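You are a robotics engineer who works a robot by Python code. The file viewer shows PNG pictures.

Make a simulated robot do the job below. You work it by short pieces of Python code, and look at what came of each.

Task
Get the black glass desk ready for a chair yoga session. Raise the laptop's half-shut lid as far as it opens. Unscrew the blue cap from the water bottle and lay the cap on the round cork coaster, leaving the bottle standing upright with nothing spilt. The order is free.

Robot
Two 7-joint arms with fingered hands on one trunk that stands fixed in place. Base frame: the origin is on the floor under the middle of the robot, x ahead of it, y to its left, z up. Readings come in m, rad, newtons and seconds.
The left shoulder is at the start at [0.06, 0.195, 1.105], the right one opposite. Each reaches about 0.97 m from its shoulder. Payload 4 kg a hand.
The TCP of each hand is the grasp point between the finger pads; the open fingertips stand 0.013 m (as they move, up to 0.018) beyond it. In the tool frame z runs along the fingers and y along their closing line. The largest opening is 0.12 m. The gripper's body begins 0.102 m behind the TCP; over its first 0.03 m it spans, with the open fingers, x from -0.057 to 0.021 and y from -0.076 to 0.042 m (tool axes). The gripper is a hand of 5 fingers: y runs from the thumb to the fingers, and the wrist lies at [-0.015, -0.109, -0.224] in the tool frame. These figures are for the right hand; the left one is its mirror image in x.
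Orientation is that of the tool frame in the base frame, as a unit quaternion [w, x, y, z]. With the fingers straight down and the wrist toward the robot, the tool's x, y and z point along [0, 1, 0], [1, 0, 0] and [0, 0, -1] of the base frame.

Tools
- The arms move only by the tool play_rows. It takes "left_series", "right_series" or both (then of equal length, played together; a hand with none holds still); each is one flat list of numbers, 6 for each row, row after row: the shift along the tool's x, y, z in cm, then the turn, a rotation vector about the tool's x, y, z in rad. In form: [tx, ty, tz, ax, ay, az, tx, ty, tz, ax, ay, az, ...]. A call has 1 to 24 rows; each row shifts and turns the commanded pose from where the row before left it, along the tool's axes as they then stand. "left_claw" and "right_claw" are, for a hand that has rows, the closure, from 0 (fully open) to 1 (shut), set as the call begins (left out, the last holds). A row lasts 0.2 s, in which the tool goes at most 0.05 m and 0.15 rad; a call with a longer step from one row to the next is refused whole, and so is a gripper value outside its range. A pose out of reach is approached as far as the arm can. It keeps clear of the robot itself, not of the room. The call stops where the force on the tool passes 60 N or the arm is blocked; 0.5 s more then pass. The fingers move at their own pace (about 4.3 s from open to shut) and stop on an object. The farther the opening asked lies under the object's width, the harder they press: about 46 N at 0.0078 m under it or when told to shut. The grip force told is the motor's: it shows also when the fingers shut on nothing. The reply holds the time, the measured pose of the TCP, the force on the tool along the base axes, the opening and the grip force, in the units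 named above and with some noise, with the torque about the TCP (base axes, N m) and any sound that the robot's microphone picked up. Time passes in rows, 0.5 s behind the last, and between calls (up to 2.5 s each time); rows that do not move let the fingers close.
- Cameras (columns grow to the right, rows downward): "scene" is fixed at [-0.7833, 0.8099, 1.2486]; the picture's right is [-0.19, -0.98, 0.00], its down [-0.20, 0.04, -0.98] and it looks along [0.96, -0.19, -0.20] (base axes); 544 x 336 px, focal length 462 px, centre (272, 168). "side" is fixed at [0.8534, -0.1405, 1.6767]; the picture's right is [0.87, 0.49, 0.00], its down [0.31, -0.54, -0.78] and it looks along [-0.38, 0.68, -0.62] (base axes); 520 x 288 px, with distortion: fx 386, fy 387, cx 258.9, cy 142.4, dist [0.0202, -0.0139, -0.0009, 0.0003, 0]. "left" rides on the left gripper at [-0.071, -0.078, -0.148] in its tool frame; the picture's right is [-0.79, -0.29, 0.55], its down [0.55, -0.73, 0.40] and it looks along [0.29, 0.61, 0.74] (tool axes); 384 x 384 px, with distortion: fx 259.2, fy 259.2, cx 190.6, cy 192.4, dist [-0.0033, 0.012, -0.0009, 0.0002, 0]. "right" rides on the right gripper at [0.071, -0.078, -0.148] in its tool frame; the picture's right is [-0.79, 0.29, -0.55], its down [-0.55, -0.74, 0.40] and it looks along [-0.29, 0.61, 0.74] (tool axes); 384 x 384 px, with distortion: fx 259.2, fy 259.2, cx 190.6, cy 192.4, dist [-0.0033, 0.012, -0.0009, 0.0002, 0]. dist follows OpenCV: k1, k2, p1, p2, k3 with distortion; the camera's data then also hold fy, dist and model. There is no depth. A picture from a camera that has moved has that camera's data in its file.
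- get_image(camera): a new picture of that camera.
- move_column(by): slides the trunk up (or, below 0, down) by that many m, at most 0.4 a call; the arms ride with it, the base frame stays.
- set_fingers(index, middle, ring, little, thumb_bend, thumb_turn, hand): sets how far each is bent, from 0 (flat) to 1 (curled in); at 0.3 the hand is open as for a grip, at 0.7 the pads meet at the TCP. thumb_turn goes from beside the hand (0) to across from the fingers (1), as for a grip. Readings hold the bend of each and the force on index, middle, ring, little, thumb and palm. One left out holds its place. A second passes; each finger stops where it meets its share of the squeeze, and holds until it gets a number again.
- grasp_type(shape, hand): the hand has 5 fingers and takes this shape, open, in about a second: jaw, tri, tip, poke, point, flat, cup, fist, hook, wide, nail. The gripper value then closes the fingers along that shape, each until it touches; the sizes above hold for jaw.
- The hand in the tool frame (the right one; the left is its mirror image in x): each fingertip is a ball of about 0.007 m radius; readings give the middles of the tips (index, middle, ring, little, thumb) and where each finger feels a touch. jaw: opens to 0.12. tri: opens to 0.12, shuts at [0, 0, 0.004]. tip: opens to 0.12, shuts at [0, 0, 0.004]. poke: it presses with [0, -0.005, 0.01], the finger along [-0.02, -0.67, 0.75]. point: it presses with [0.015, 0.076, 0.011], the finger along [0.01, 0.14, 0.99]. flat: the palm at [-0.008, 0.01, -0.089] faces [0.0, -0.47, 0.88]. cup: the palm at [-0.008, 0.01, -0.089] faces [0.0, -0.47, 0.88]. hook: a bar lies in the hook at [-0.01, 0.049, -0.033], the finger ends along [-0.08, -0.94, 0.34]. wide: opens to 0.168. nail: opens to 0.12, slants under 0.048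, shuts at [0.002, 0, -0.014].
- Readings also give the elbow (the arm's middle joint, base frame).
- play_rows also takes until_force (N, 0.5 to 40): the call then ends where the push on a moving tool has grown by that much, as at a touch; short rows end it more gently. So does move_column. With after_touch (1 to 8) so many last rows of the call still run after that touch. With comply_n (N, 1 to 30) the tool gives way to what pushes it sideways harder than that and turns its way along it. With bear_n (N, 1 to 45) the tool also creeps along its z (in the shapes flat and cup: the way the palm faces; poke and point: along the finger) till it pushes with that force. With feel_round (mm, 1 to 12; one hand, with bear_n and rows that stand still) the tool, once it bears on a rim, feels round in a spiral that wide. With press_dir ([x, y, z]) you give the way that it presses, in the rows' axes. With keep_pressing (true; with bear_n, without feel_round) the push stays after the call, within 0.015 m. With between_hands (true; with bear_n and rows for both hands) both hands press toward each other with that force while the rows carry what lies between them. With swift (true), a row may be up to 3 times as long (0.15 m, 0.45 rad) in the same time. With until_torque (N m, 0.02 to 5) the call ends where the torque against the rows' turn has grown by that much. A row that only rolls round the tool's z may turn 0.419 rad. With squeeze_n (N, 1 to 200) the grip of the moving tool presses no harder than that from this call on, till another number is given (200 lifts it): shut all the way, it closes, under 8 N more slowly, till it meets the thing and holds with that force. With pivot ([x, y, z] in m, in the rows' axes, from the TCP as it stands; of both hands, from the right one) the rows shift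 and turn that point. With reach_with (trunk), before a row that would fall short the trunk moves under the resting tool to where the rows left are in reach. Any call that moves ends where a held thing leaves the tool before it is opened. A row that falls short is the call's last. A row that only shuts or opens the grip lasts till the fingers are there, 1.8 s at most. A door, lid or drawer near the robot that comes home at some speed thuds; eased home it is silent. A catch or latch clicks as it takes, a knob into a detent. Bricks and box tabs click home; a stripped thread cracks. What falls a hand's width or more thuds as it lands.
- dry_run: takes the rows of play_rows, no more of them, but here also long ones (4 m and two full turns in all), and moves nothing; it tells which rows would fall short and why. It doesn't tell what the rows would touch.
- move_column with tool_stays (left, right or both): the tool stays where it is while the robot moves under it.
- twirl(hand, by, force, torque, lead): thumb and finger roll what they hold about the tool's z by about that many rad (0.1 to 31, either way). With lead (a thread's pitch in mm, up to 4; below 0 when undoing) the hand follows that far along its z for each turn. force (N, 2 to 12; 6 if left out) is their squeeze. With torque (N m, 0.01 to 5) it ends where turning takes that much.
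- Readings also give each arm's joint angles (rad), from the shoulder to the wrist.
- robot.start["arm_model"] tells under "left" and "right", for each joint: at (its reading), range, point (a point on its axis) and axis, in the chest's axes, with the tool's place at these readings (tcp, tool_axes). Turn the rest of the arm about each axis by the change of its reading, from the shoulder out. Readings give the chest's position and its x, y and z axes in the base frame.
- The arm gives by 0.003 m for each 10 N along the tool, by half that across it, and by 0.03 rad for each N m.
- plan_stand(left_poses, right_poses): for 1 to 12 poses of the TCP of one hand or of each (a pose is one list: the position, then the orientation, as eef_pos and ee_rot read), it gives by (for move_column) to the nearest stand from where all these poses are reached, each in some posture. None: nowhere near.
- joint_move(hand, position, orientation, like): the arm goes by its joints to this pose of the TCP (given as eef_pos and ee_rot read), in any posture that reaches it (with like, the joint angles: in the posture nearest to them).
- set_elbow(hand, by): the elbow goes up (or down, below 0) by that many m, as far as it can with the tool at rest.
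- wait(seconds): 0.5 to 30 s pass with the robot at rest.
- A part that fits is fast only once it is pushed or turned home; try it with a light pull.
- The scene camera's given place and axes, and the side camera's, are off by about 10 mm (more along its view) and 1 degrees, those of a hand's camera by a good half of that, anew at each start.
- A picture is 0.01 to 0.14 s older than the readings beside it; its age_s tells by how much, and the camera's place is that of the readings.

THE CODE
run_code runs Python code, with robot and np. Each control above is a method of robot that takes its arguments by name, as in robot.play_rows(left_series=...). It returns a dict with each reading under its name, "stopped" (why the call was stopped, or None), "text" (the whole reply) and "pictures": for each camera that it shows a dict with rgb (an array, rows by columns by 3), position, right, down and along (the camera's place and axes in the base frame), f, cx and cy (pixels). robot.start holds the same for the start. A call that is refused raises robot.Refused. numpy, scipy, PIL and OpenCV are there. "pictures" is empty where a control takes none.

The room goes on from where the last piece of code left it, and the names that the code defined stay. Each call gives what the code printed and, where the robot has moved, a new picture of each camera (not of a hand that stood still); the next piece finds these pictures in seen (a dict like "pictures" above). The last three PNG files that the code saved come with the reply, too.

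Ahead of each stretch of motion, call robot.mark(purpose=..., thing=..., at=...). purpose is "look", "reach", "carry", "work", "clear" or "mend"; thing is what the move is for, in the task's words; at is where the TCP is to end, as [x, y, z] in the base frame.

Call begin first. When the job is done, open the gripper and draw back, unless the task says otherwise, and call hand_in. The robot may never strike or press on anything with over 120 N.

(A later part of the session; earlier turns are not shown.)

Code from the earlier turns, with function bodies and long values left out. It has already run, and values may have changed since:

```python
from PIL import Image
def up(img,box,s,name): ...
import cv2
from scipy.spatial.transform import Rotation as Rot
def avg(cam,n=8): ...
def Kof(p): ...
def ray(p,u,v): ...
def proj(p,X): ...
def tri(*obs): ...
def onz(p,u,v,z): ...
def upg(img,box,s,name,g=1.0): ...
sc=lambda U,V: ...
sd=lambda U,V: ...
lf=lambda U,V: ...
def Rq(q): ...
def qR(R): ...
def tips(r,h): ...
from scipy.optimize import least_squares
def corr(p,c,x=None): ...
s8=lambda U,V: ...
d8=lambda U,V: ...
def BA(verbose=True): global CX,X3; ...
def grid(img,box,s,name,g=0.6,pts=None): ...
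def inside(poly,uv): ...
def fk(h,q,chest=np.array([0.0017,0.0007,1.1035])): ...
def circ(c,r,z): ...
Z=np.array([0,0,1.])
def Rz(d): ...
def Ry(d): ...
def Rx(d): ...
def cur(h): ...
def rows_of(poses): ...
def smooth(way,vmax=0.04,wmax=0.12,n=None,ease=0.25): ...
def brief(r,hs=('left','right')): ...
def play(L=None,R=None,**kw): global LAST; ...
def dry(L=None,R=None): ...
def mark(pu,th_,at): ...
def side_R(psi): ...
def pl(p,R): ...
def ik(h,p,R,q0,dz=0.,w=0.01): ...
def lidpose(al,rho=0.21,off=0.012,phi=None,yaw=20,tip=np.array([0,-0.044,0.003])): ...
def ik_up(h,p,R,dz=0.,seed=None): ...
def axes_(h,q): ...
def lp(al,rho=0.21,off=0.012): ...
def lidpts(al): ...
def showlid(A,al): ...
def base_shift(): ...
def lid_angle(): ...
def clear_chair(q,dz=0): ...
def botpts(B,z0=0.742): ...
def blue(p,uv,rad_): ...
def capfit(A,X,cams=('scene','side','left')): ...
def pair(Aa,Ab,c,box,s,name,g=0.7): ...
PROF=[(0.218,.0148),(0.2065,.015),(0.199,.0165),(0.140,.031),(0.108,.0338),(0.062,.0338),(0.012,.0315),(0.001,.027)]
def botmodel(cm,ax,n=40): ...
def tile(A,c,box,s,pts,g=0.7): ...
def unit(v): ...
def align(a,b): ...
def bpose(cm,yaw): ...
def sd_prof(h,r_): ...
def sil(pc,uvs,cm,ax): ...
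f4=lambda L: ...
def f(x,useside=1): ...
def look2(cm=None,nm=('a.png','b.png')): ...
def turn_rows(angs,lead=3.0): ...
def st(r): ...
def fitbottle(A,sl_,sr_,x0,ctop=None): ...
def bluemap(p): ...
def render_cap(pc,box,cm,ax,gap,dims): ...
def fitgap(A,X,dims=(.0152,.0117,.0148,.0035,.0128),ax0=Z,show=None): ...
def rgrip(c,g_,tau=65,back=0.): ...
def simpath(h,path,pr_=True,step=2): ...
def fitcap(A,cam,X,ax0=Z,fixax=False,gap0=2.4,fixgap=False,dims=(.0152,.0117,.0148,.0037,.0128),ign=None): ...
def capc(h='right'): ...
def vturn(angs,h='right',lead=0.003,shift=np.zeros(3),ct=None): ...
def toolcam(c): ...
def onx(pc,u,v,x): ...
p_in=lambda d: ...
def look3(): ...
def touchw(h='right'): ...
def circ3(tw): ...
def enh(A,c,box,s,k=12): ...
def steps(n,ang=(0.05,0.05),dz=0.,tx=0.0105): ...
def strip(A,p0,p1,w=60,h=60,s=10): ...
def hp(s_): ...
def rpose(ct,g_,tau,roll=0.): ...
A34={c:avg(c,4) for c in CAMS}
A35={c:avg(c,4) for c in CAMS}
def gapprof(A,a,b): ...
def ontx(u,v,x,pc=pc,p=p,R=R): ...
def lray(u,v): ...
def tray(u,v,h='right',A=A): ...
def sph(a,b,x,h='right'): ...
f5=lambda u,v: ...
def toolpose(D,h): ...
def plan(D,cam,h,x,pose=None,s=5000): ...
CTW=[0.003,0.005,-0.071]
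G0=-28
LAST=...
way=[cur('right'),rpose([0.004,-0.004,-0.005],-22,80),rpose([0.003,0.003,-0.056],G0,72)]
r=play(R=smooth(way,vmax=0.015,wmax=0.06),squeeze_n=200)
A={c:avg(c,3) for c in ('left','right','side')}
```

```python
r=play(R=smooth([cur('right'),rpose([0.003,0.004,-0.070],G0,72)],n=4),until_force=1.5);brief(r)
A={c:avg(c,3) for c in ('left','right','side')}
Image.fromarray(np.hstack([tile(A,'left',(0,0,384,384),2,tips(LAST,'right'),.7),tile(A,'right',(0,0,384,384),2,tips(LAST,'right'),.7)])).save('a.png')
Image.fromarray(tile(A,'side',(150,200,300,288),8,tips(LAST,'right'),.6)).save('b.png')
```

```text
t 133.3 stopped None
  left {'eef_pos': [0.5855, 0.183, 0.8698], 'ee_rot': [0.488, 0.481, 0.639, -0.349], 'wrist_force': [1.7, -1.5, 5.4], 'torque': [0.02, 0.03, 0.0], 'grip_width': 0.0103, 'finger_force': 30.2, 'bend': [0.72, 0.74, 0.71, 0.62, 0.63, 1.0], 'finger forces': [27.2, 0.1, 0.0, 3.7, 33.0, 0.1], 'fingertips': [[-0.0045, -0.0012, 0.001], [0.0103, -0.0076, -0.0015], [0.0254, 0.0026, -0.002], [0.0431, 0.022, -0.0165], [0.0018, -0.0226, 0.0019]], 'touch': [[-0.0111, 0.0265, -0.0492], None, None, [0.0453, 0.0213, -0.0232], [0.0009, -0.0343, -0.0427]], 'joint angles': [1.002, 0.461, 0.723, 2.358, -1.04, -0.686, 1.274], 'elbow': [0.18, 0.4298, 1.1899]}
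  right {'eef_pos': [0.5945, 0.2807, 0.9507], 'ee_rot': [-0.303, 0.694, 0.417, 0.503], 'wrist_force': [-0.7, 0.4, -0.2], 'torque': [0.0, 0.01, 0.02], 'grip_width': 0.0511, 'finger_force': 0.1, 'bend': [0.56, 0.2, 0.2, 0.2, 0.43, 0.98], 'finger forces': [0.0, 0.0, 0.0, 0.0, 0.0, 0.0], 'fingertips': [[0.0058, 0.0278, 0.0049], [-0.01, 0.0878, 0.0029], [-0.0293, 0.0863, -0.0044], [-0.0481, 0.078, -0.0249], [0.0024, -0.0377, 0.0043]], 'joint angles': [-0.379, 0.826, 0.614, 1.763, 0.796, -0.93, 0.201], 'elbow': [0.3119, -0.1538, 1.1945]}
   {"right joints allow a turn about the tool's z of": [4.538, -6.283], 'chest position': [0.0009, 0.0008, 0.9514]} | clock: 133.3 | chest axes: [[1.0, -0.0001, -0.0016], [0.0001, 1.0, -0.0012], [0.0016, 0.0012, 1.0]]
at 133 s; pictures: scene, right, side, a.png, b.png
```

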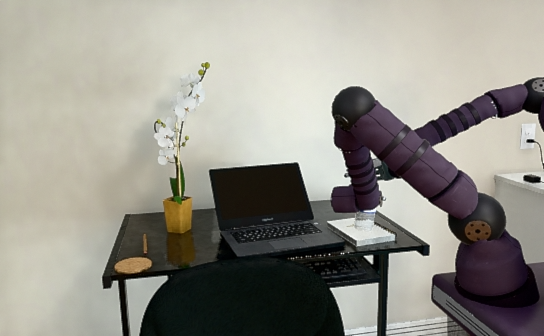

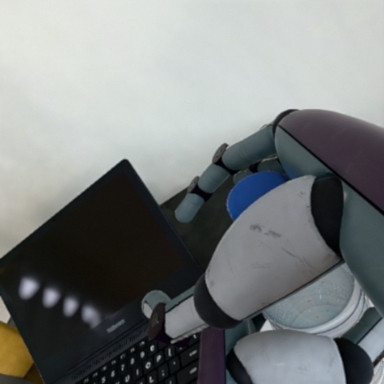

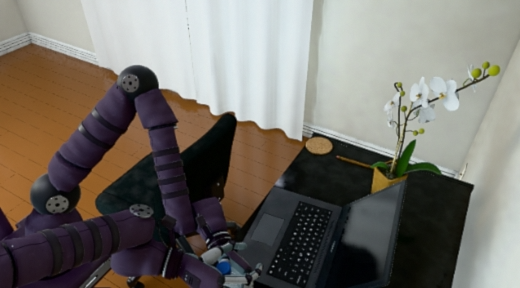

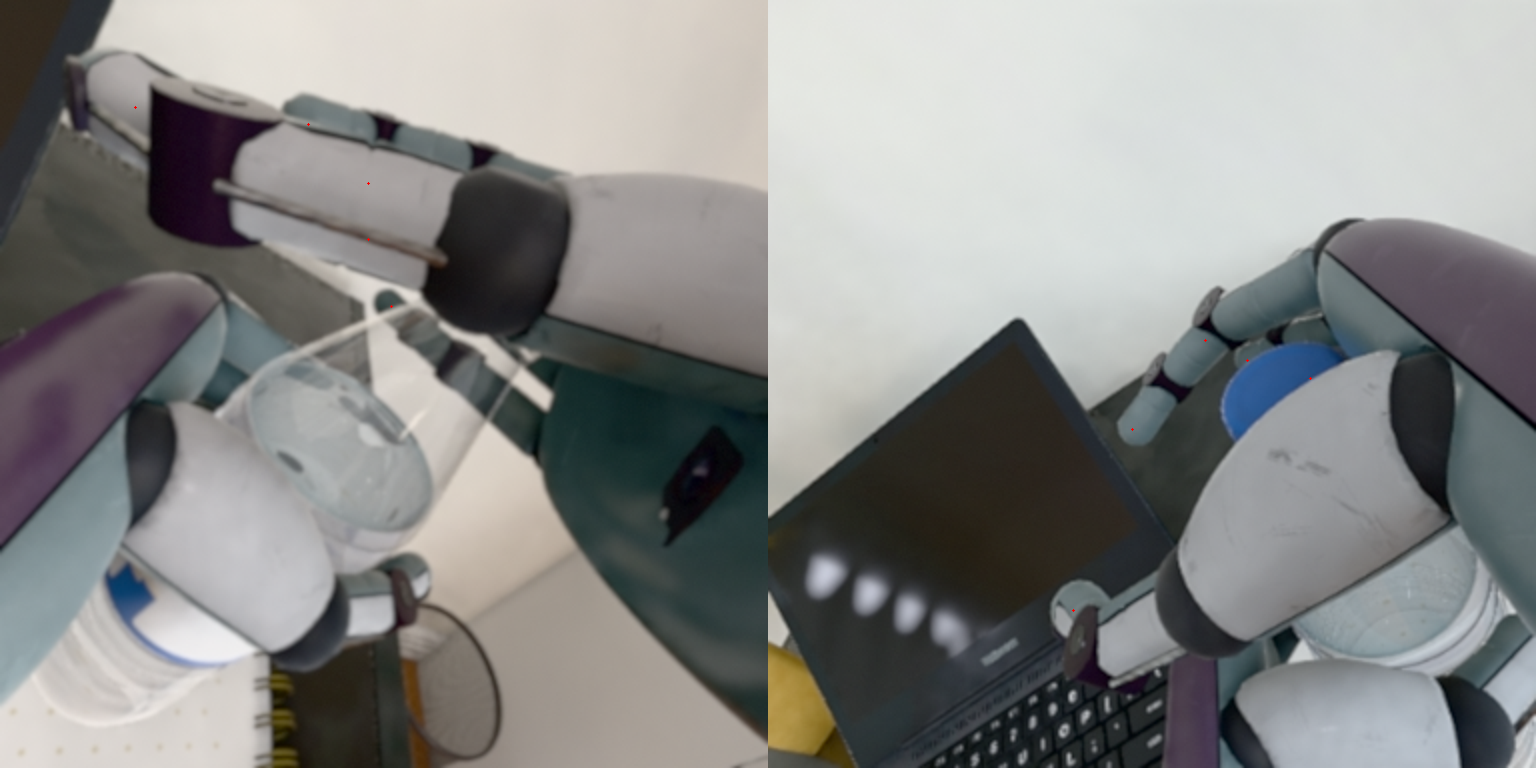

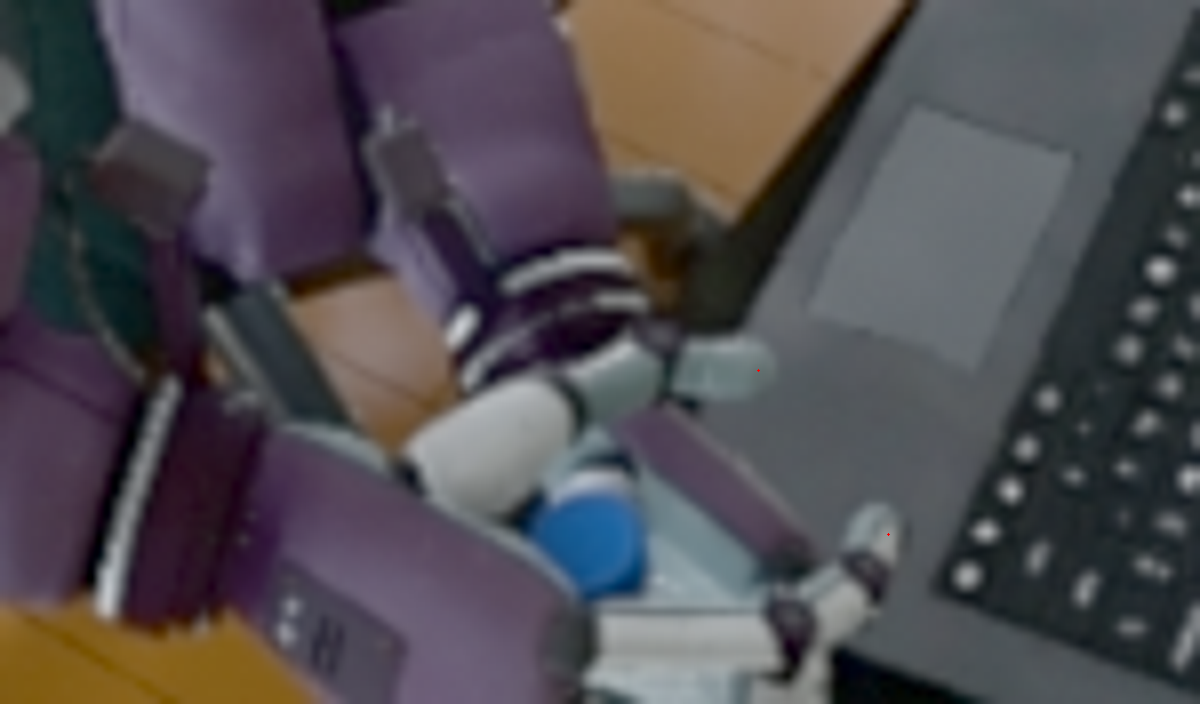

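```python
A['scene']=avg('scene',4);A36=A
m0=botmodel(np.array([0.567,0.2195,0.9716]),Z)
Image.fromarray(np.hstack([tile(A,'left',(0,184,200,384),4,m0,.9),tile(A,'right',(184,140,384,340),4,m0,.7)])).save('a.png')
Image.fromarray(np.hstack([tile(A,'side',(195,238,255,288),12,m0,.6),tile(A,'scene',(340,195,400,245),12,m0,1.2)])).save('b.png')
print(A35.keys(),A34.keys())
```

```text
dict_keys(['scene', 'side', 'left', 'right']) dict_keys(['scene', 'side', 'left', 'right'])
at 133 s; pictures: a.png, b.png
```

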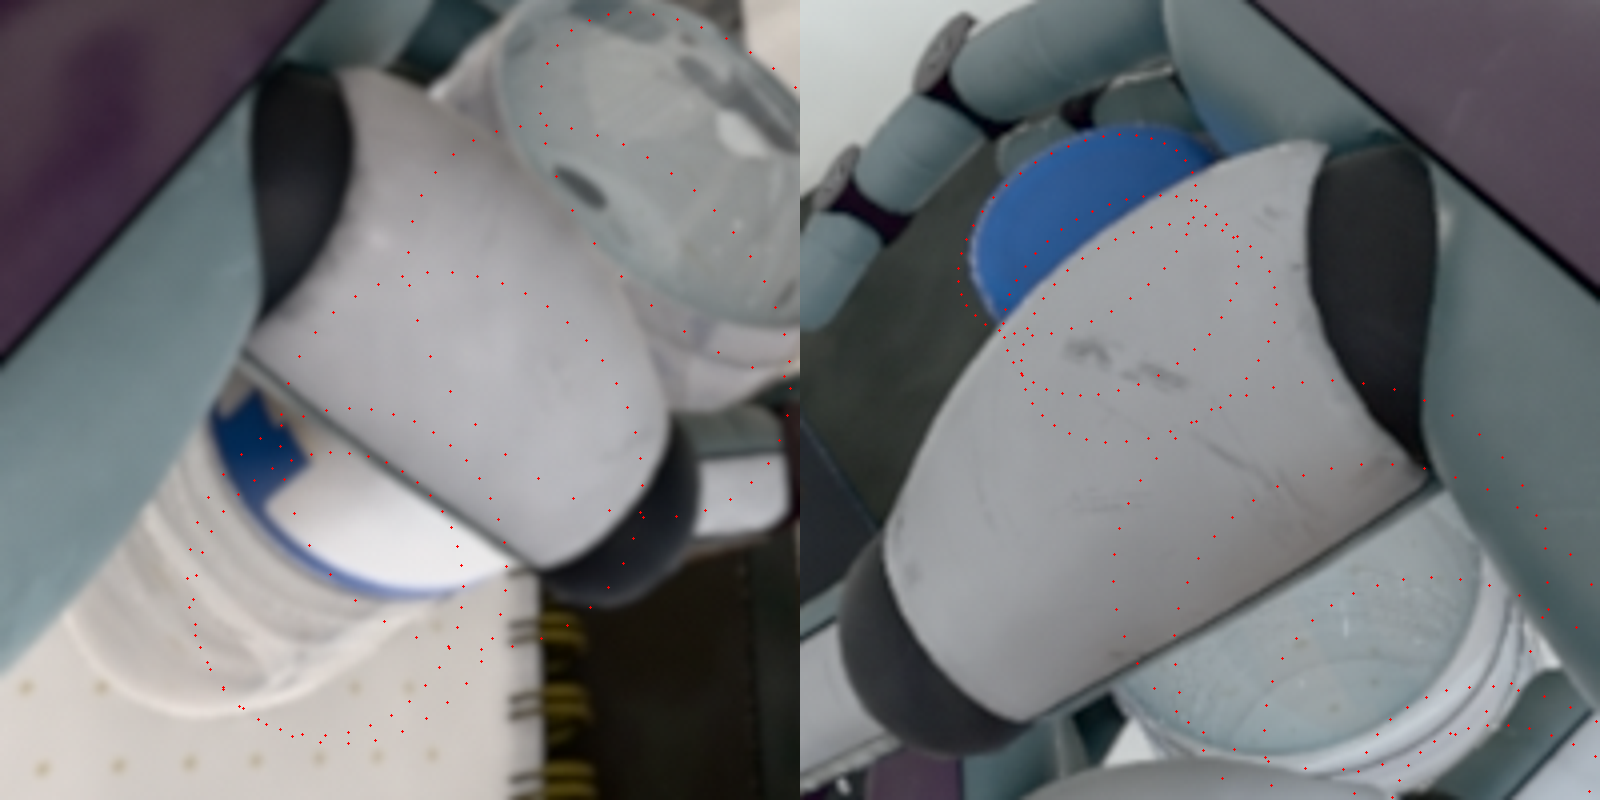

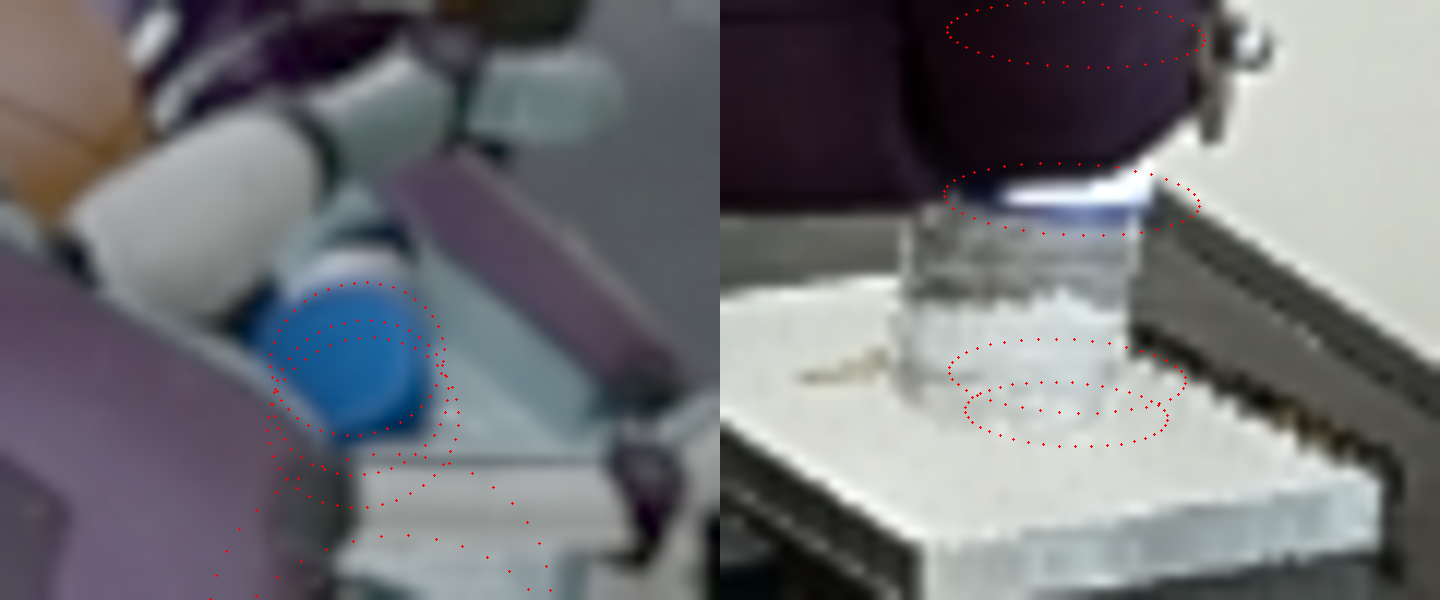

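```python
def sdist(o,d,cm,ax,prof):
    # smallest signed distance of a ray to the body of revolution
    t=np.linspace(-0.15,0.15,1200)+(cm-0.1*ax-o)@d;P=o+np.outer(t,d)-cm;h=P@ax+0.2093;rr=np.linalg.norm(P-np.outer(P@ax,ax),axis=1)
    poly=np.array([(-1,prof[0][0])]+[(r_,h_) for h_,r_ in prof]+[(-1,prof[-1][0])],np.float32)*1000
    return -max(cv2.pointPolygonTest(poly,(float(a*1000),float(b*1000)),True) for a,b in zip(rr[::3],h[::3]))
obs=[('left',u/4,184+v/4) for u,v in [(65,620),(110,685),(200,716),(290,692),(380,632)]]+[('right',184+(u-800)/4,140+v/4) for u,v in [(972,255),(1020,170),(1120,122),(1200,145)]]+[('scene',340+(u-720)/12,195+v/12) for u,v in [(903,240),(893,340),(1142,230),(1128,330)]]+[('side',195+u/12,238+v/12) for u,v in [(350,282),(425,340)]]
rays=[ray(corr(A[c],c),u-.5+.1,v-.5+.1) for c,u,v in obs]
f=lambda x:[sdist(o,d,x[:3]/1000,unit(np.r_[x[3:]/200,1]),PROF) for o,d in rays]+[(x[2]-972.5)/1]
s=least_squares(f,[566,219,972,0,-15],diff_step=None,x_scale=1,jac=lambda x:np.array([(np.array(f(x+e*.3))-np.array(f(x-e*.3)))/.6 for e in np.eye(5)]).T)
print(s.x,s.fun.round(1));cm36=s.x[:3]/1000;ax36=unit(np.r_[s.x[3:]/200,1]);print(ax36,cm36-0.2093*ax36)
m0=botmodel(cm36,ax36)
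Image.fromarray(np.hstack([tile(A,'left',(0,120,264,384),3,m0,.9),tile(A35,'left',(0,120,264,384),3,m0,.9)])).save('a.png')
p,R=cur('right');print(R.T@(cm36+0.003*ax36-p),R.T@ax36)
p,R=cur('left');print(R.T@(cm36-0.09*ax36-p),R.T@ax36)
```

```text
[565.5914 217.452  973.0118  -2.3321 -24.1061] [ 2.   1.6  0.2 -2.2 -4.  -0.   0.3  0.8 -0.2 -3.5 -3.3 -1.1  0.4  0.9 -0.4  0.5]
[-0.0116 -0.1197  0.9927] [0.568  0.2425 0.7652]
[ 0.0024  0.0042 -0.0742] [ 0.9092  0.0448 -0.414 ]
[ 0.0002 -0.0044 -0.0507] [-0.9849 -0.0229 -0.1716]
at 133 s; pictures: a.png
```

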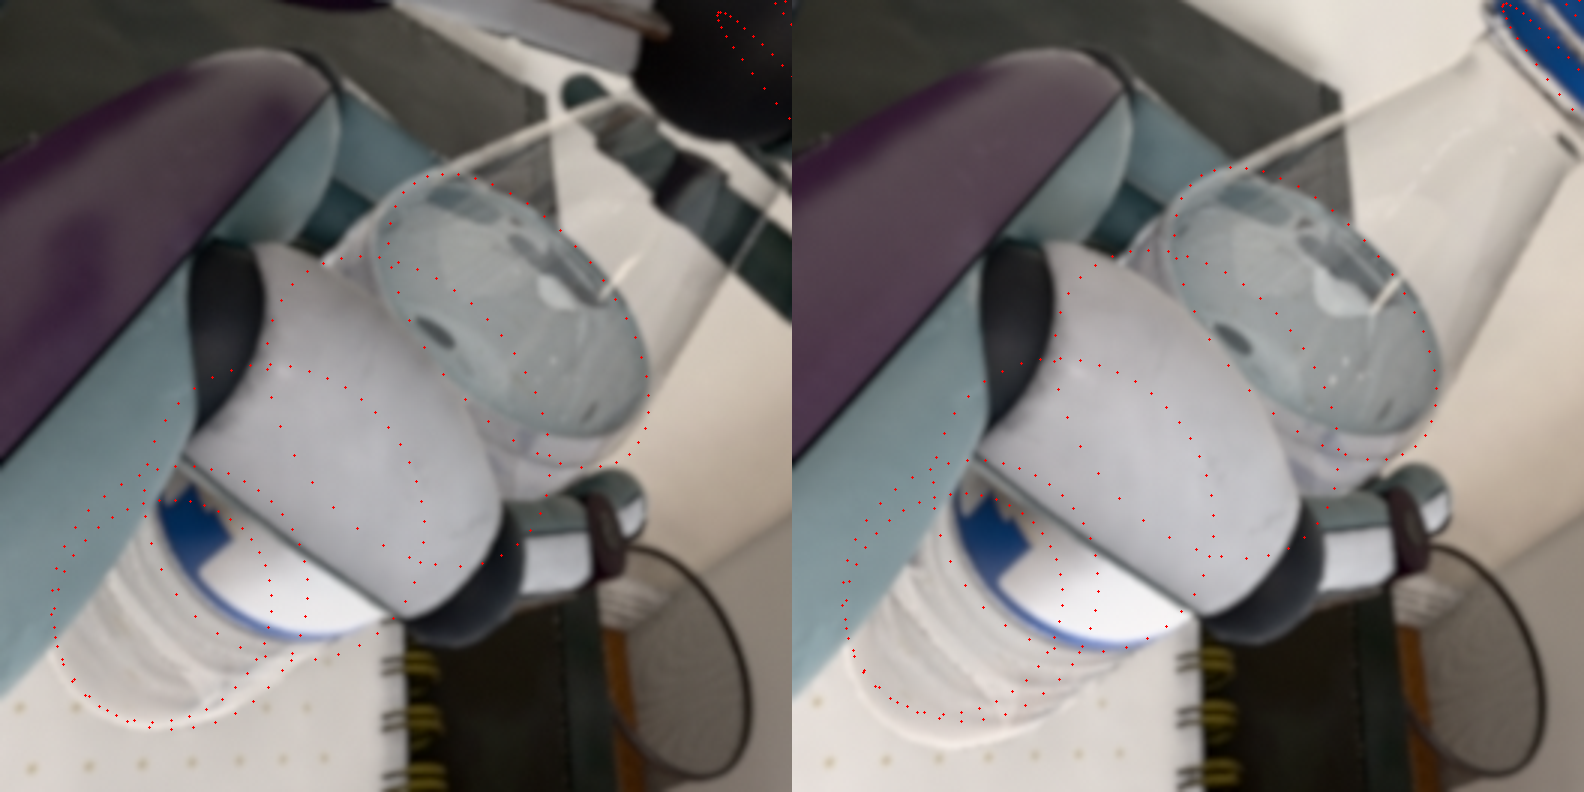

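```python
E=np.array([0.5665,0.2155,0.762]);Q=Rot.from_rotvec(Rot.from_matrix(align(ax36,Z)).as_rotvec()*0.88).as_matrix()
print(Q@ax36)
pL_,RL_=cur('left');tgtL=(E+Q@(pL_-E)-Z*0.0015,Q@RL_)
cg=E+Q@(cm36+0.003*ax36-E);print(cg);cg[2]=0.9745
tgtR=rpose([0.003,0.004,-0.071],G0,72)
Lp=smooth([cur('left'),tgtL],n=5);Rp=smooth([cur('right'),tgtR],n=5)
d=dry(L=Lp,R=Rp);print(d)
if d.startswith('every row'):
    mark('mend','water bottle',tgtL[0])
    r=play(L=Lp,R=Rp);brief(r)
A={c:avg(c,3) for c in ('left','right','side','scene')}
m0=botmodel(cg-0.003*Z,Z)
Image.fromarray(np.hstack([tile(A,'left',(0,104,280,384),3,m0,.9),tile(A,'right',(104,104,384,384),3,m0,.7)])).save('a.png')
Image.fromarray(np.hstack([tile(A,'side',(195,232,255,282),12,m0,.6),tile(A,'scene',(335,195,395,245),12,m0,1.2)])).save('b.png')
```

```text
[-0.0014 -0.0144  0.9999]
[0.5677 0.2396 0.9746]
every row is in reach
left fingertips at the last pose, as now bent (base frame): [[0.586, 0.194, 0.872], [0.579, 0.196, 0.858], [0.587, 0.203, 0.842], [0.6, 0.225, 0.828], [0.565, 0.187, 0.865]]
right fingertips at the last pose, as now bent (base frame): [[0.623, 0.292, 0.954], [0.672, 0.257, 0.939], [0.665, 0.247, 0.924], [0.646, 0.229, 0.911], [0.563, 0.321, 0.95]]
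t 134.8 stopped None
  left {'eef_pos': [0.5879, 0.1943, 0.8712], 'ee_rot': [0.508, 0.454, 0.623, -0.384], 'wrist_force': [0.2, -0.5, 7.8], 'torque': [0.22, 0.09, 0.0], 'grip_width': 0.0099, 'finger_force': 30.1, 'bend': [0.72, 0.74, 0.71, 0.63, 0.63, 1.0], 'finger forces': [27.7, 0.0, 0.0, 4.0, 33.0, 0.1], 'fingertips': [[-0.0058, -0.0007, 0.002], [0.0103, -0.0076, -0.0015], [0.0254, 0.0026, -0.002], [0.0431, 0.022, -0.0165], [0.0013, -0.0237, 0.0031]], 'touch': [[-0.0099, 0.026, -0.0487], None, None, [0.044, 0.0222, -0.0223], [0.0005, -0.0331, -0.0433]], 'joint angles': [1.054, 0.511, 0.724, 2.332, -1.141, -0.726, 1.391], 'elbow': [0.1765, 0.4424, 1.1713]}
  right {'eef_pos': [0.5949, 0.2992, 0.9496], 'ee_rot': [-0.303, 0.691, 0.418, 0.507], 'wrist_force': [0.2, 1.0, 0.0], 'torque': [0.02, -0.01, -0.01], 'grip_width': 0.0511, 'finger_force': 0.1, 'bend': [0.56, 0.2, 0.2, 0.2, 0.43, 0.98], 'finger forces': [0.0, 0.1, 0.0, 0.0, 0.1, 0.1], 'fingertips': [[0.0058, 0.0278, 0.0049], [-0.01, 0.0878, 0.0029], [-0.0293, 0.0863, -0.0044], [-0.0481, 0.078, -0.0249], [0.0024, -0.0377, 0.0043]], 'joint angles': [-0.414, 0.871, 0.609, 1.707, 0.798, -0.944, 0.185], 'elbow': [0.3175, -0.138, 1.1931]}
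   {"left joints allow a turn about the tool's z of": [5.585, -0.524], "right joints allow a turn about the tool's z of": [4.538, -6.283], 'chest position': [0.0006, 0.0007, 0.9514]} | clock: 134.8 | chest axes: [[1.0, -0.0001, -0.0013], [0.0001, 1.0, -0.0012], [0.0013, 0.0012, 1.0]]
at 135 s; pictures: scene, right, left, side, a.png, b.png
```

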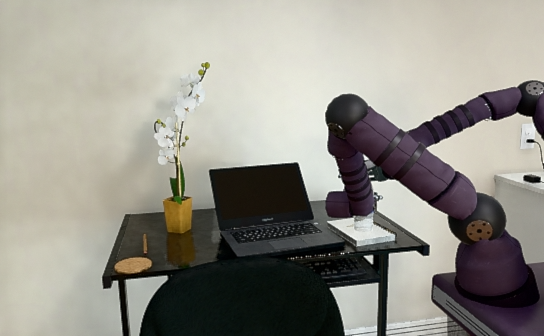

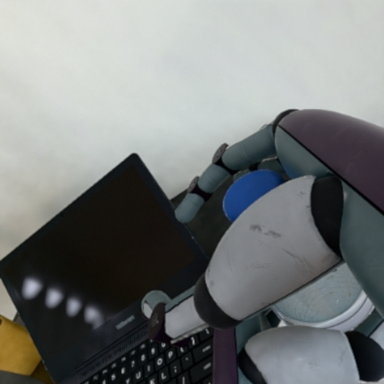

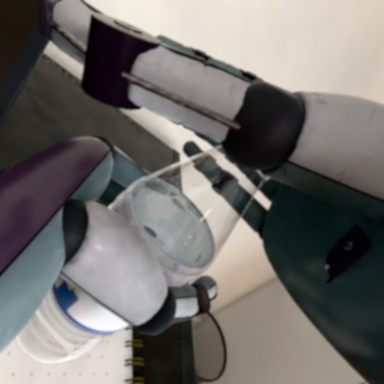

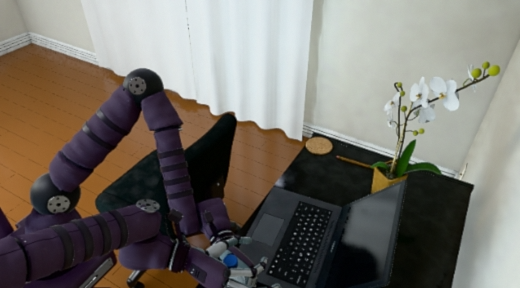

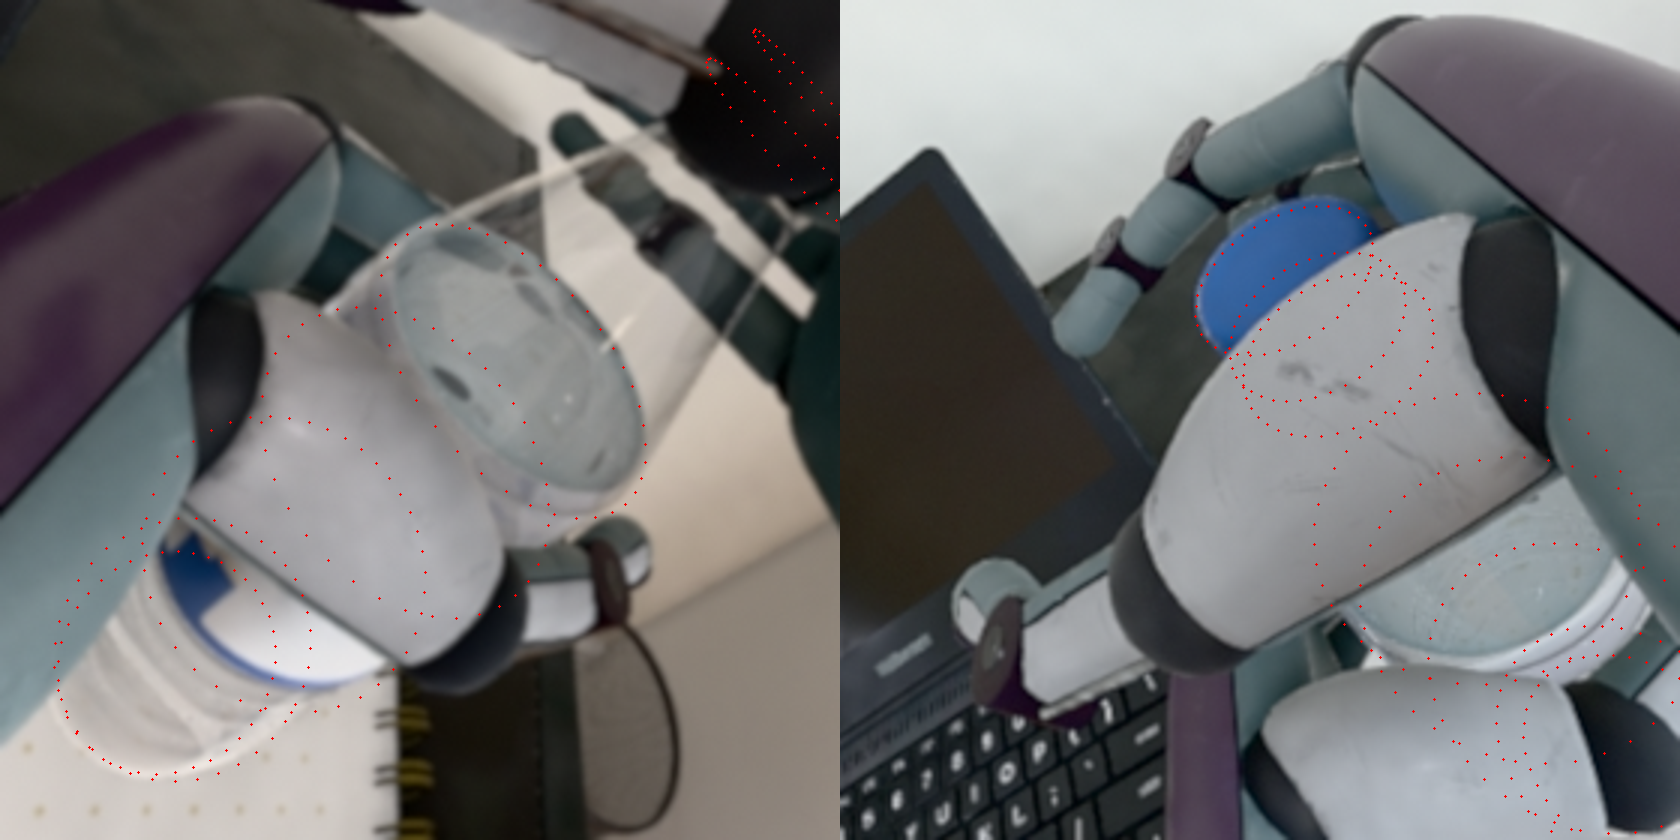

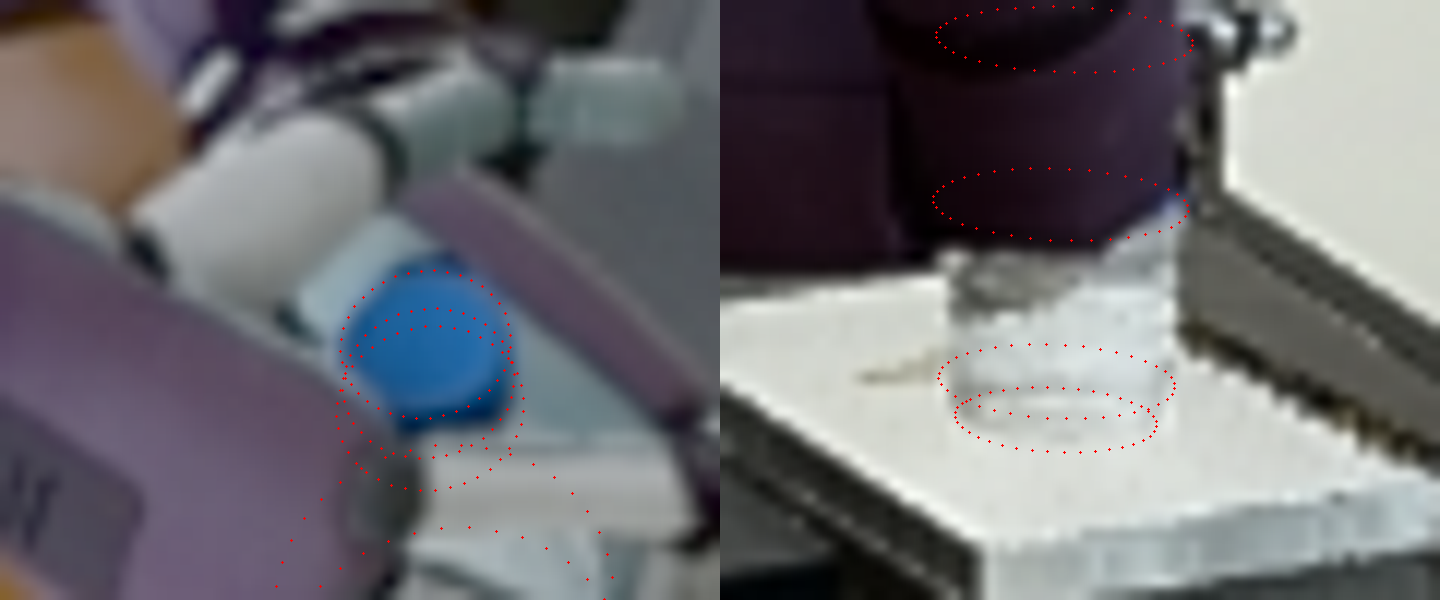

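```python
def fs(r):
    print('t',r['clock'],r['stopped'],'Tq',r['right_torque'],r['left_torque'],'F',r.get('right_mean force') or r['right_wrist_force'],r.get('left_mean force') or r['left_wrist_force'],[(k,v) for k,v in r.items() if 'sound' in k or 'hear' in k])
    print('  ff',r['right_finger forces'],r['right_finger_force'],'bend',r['right_bend'],'L',r['left_finger forces'])
    print('  tips',[r['right_fingertips'][i] for i in (0,4)],'touch',r.get('right_touch'),touchw())
mark('reach','blue cap',cur('right')[0])
LAST=robot.set_fingers(index=1.0,hand='right');fs(LAST)
if LAST['right_finger forces'][0]<3:
    LAST=robot.wait(seconds=1.0);fs(LAST)
def look4():
    A={c:avg(c,3) for c in ('left','right','side')}
    Image.fromarray(np.hstack([tile(A,'left',(0,0,384,384),2,tips(LAST,'right'),.7),tile(A,'right',(128,100,384,356),3,tips(LAST,'right'),.7)])).save('a.png')
    Image.fromarray(tile(A,'side',(180,218,290,288),10,tips(LAST,'right'),.6)).save('b.png');return A
A=look4()
```

```text
t 136.2 None Tq [-0.01, -0.01, -0.01] [0.1, 0.35, 0.07] F [0.13, -0.08, -0.04] [-0.29, -0.95, 7.13] []
  ff [0.1, 0.0, 0.0, 0.0, 0.0, 0.0] 0.4 bend [0.87, 0.2, 0.2, 0.2, 0.48, 0.99] L [29.5, 0.0, 0.1, 5.6, 35.7, 0.0]
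  tips [[0.0022, -0.0242, -0.0364], [0.0024, -0.0377, 0.0043]] touch None []
t 137.2 None Tq [0.0, 0.01, 0.0] [0.13, 0.07, -0.11] F [0.08, -0.22, -0.12] [-0.32, -0.85, 5.97] []
  ff [0.2, 0.0, 0.1, 0.1, 0.0, 0.1] 0.1 bend [0.96, 0.2, 0.2, 0.2, 0.49, 0.99] L [26.2, 0.1, 0.0, 5.3, 31.4, 0.0]
  tips [[0.0026, -0.0162, -0.0623], [0.0024, -0.0377, 0.0043]] touch None []
at 137 s; pictures: scene, side, a.png, b.png
```

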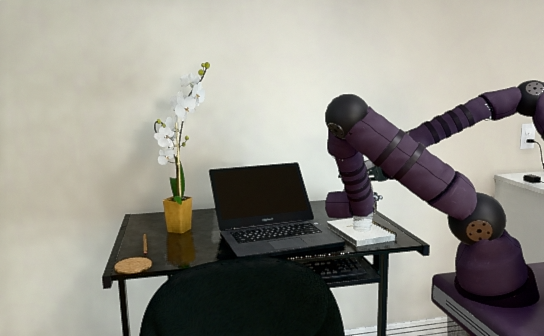

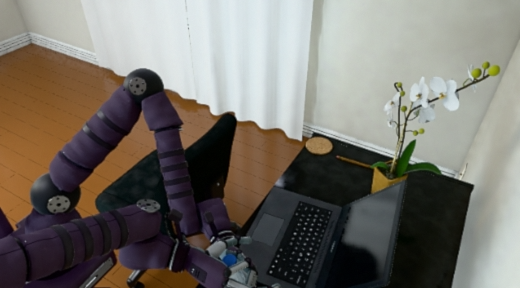

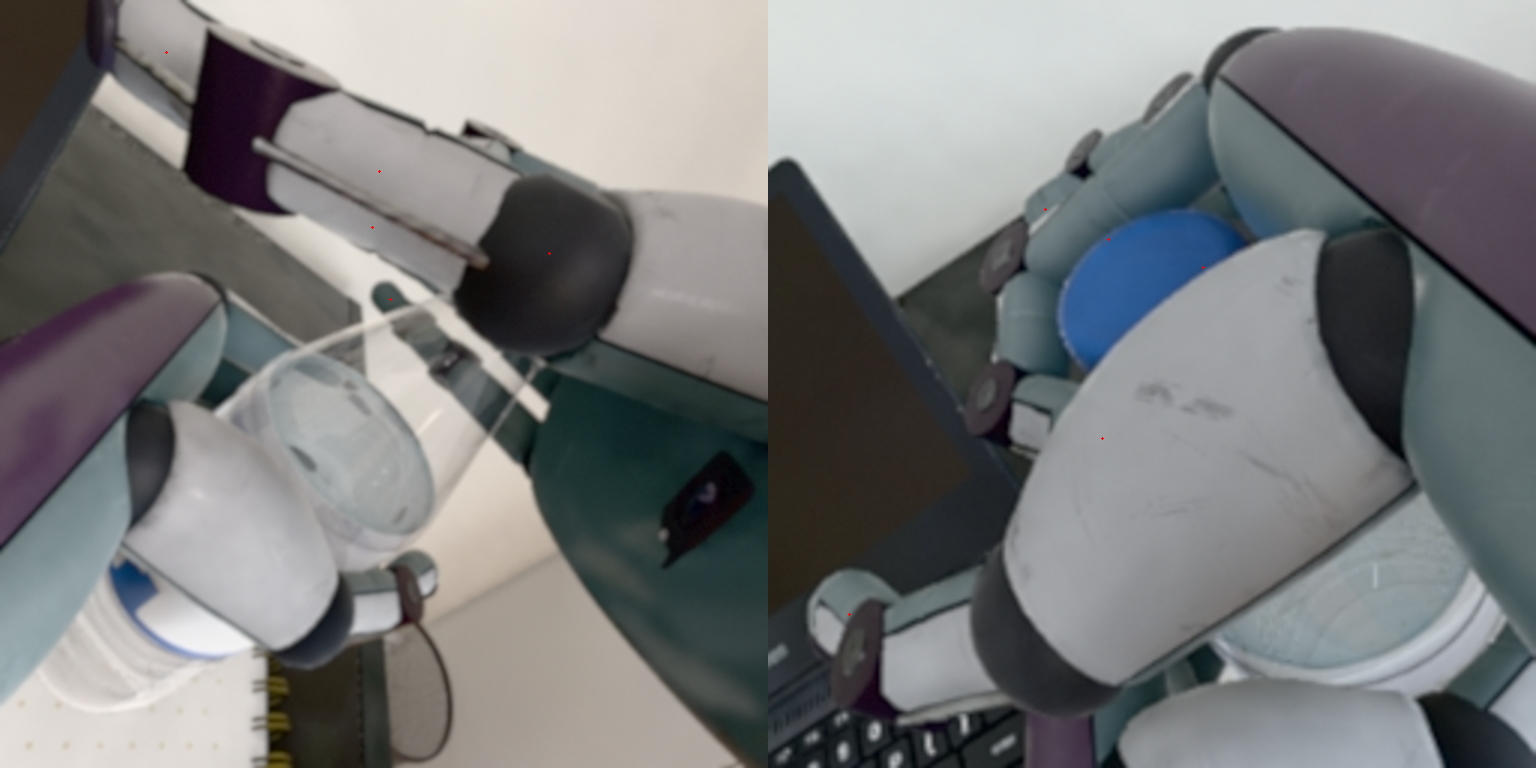

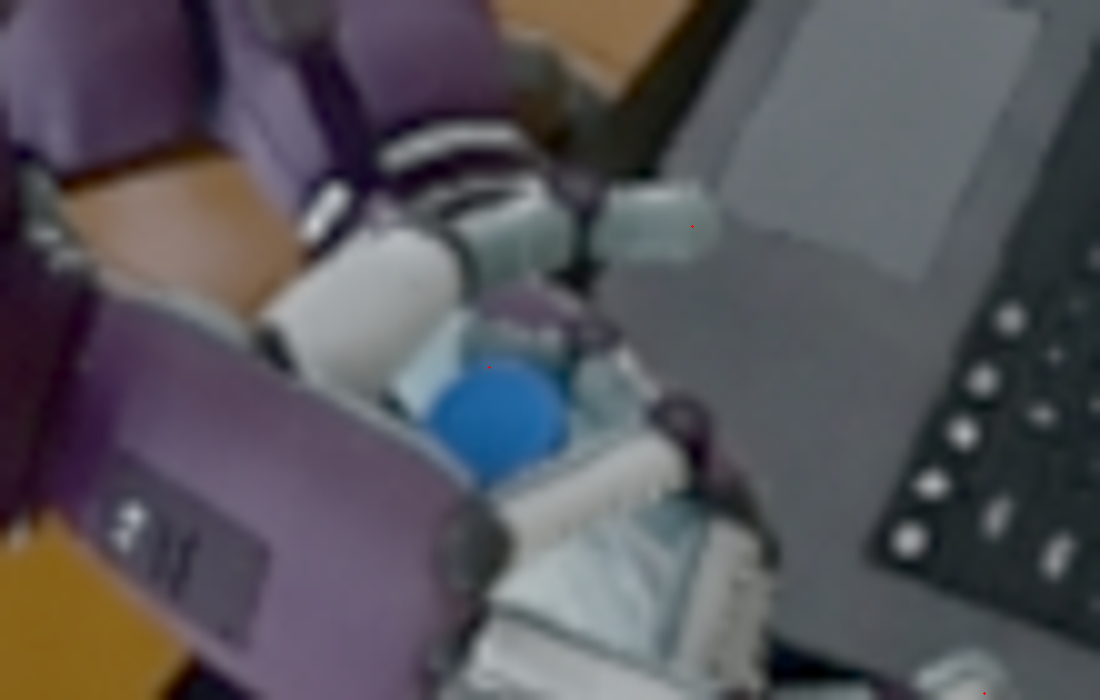

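```python
LAST=robot.set_fingers(index=1.0,thumb_bend=0.78,hand='right');fs(LAST)
A=look4()
```

```text
t 138.7 None Tq [-0.02, -0.07, -0.47] [-0.05, 0.66, -0.07] F [-1.64, 1.93, -0.13] [3.25, -3.11, 6.12] []
  ff [45.3, 0.0, 0.1, 0.1, 0.1, 2.3] 24.3 bend [1.0, 0.2, 0.2, 0.2, 0.81, 0.99] L [36.4, 0.0, 0.0, 4.6, 38.1, 0.0]
  tips [[0.0039, -0.0106, -0.0684], [0.0076, 0.0066, -0.0032]] touch [[0.0041, -0.0104, -0.0699], None, None, None, None] [[0.5528, 0.2479, 0.9741], None, None, None, None]
at 139 s; pictures: scene, side, a.png, b.png
```

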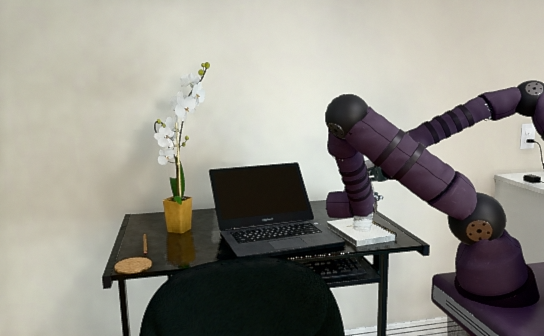

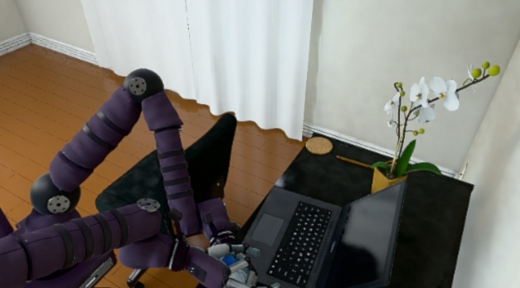

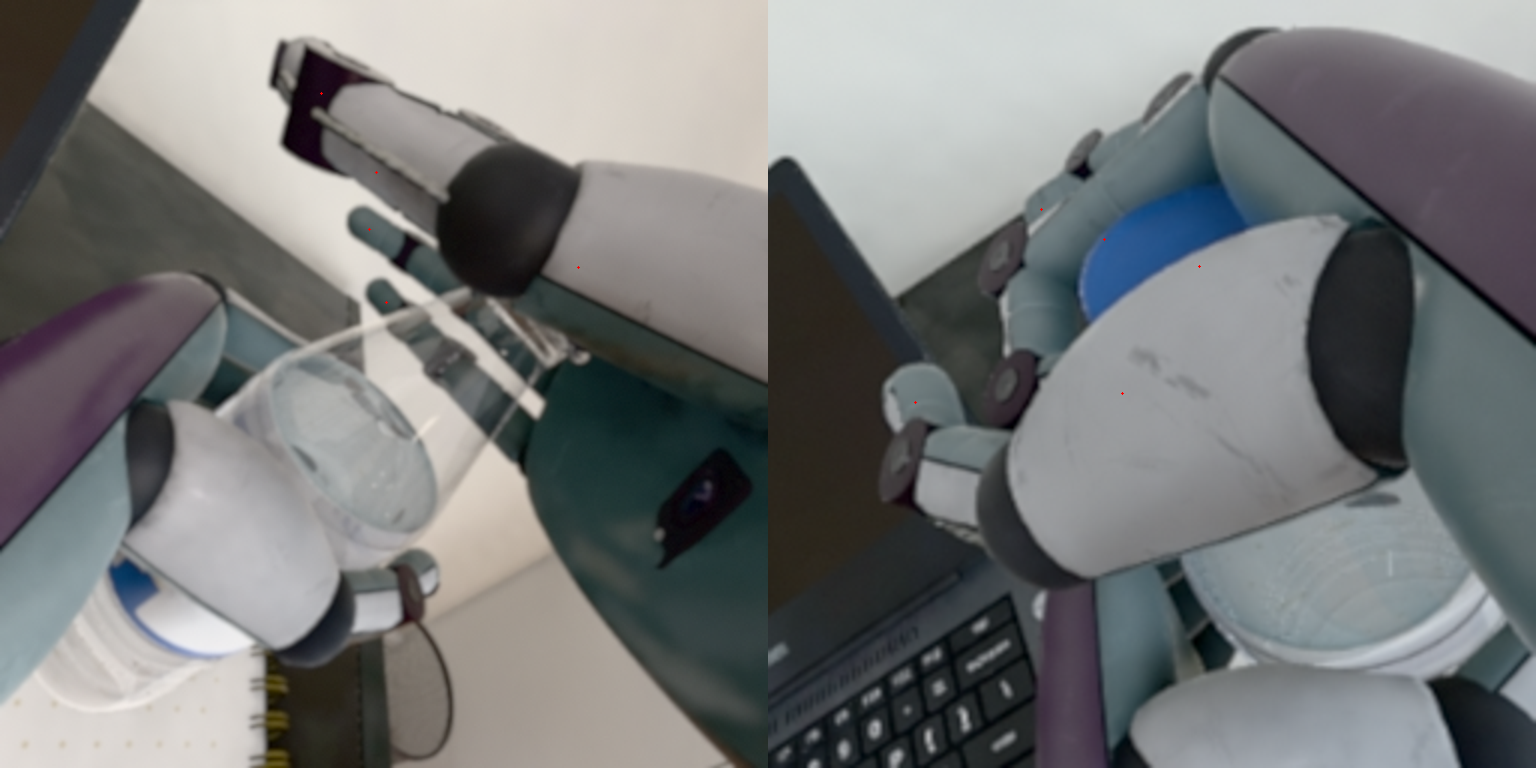

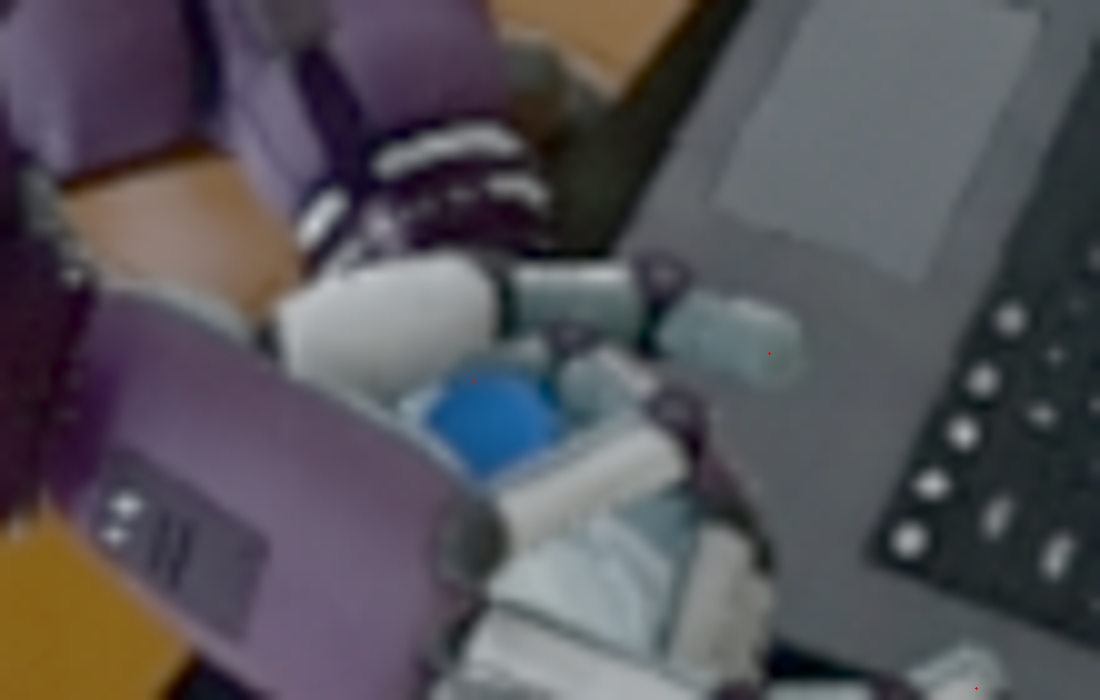

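```python
LAST=robot.set_fingers(thumb_bend=0.9,hand='right');fs(LAST)
A=look4();A['scene']=avg('scene',4)
Image.fromarray(tile(A,'scene',(335,195,395,245),12,botmodel(cg-0.003*Z,Z),1.2)).save('c.png')
```

```text
t 140.1 None Tq [0.05, 0.08, -0.39] [0.14, 0.28, 0.1] F [-1.44, 3.58, 0.17] [3.25, -5.21, 6.16] []
  ff [64.1, 0.0, 0.0, 0.0, 0.0, 7.0] 35.7 bend [1.0, 0.2, 0.2, 0.2, 0.86, 0.99] L [31.2, 0.0, 0.0, 5.1, 35.0, 0.1]
  tips [[0.0028, -0.0085, -0.0695], [0.0107, 0.0194, -0.0126]] touch [[0.0043, -0.0085, -0.0709], None, None, None, None] [[0.5543, 0.2465, 0.9749], None, None, None, None]
at 140 s; pictures: scene, right, side, a.png, b.png, c.png
```

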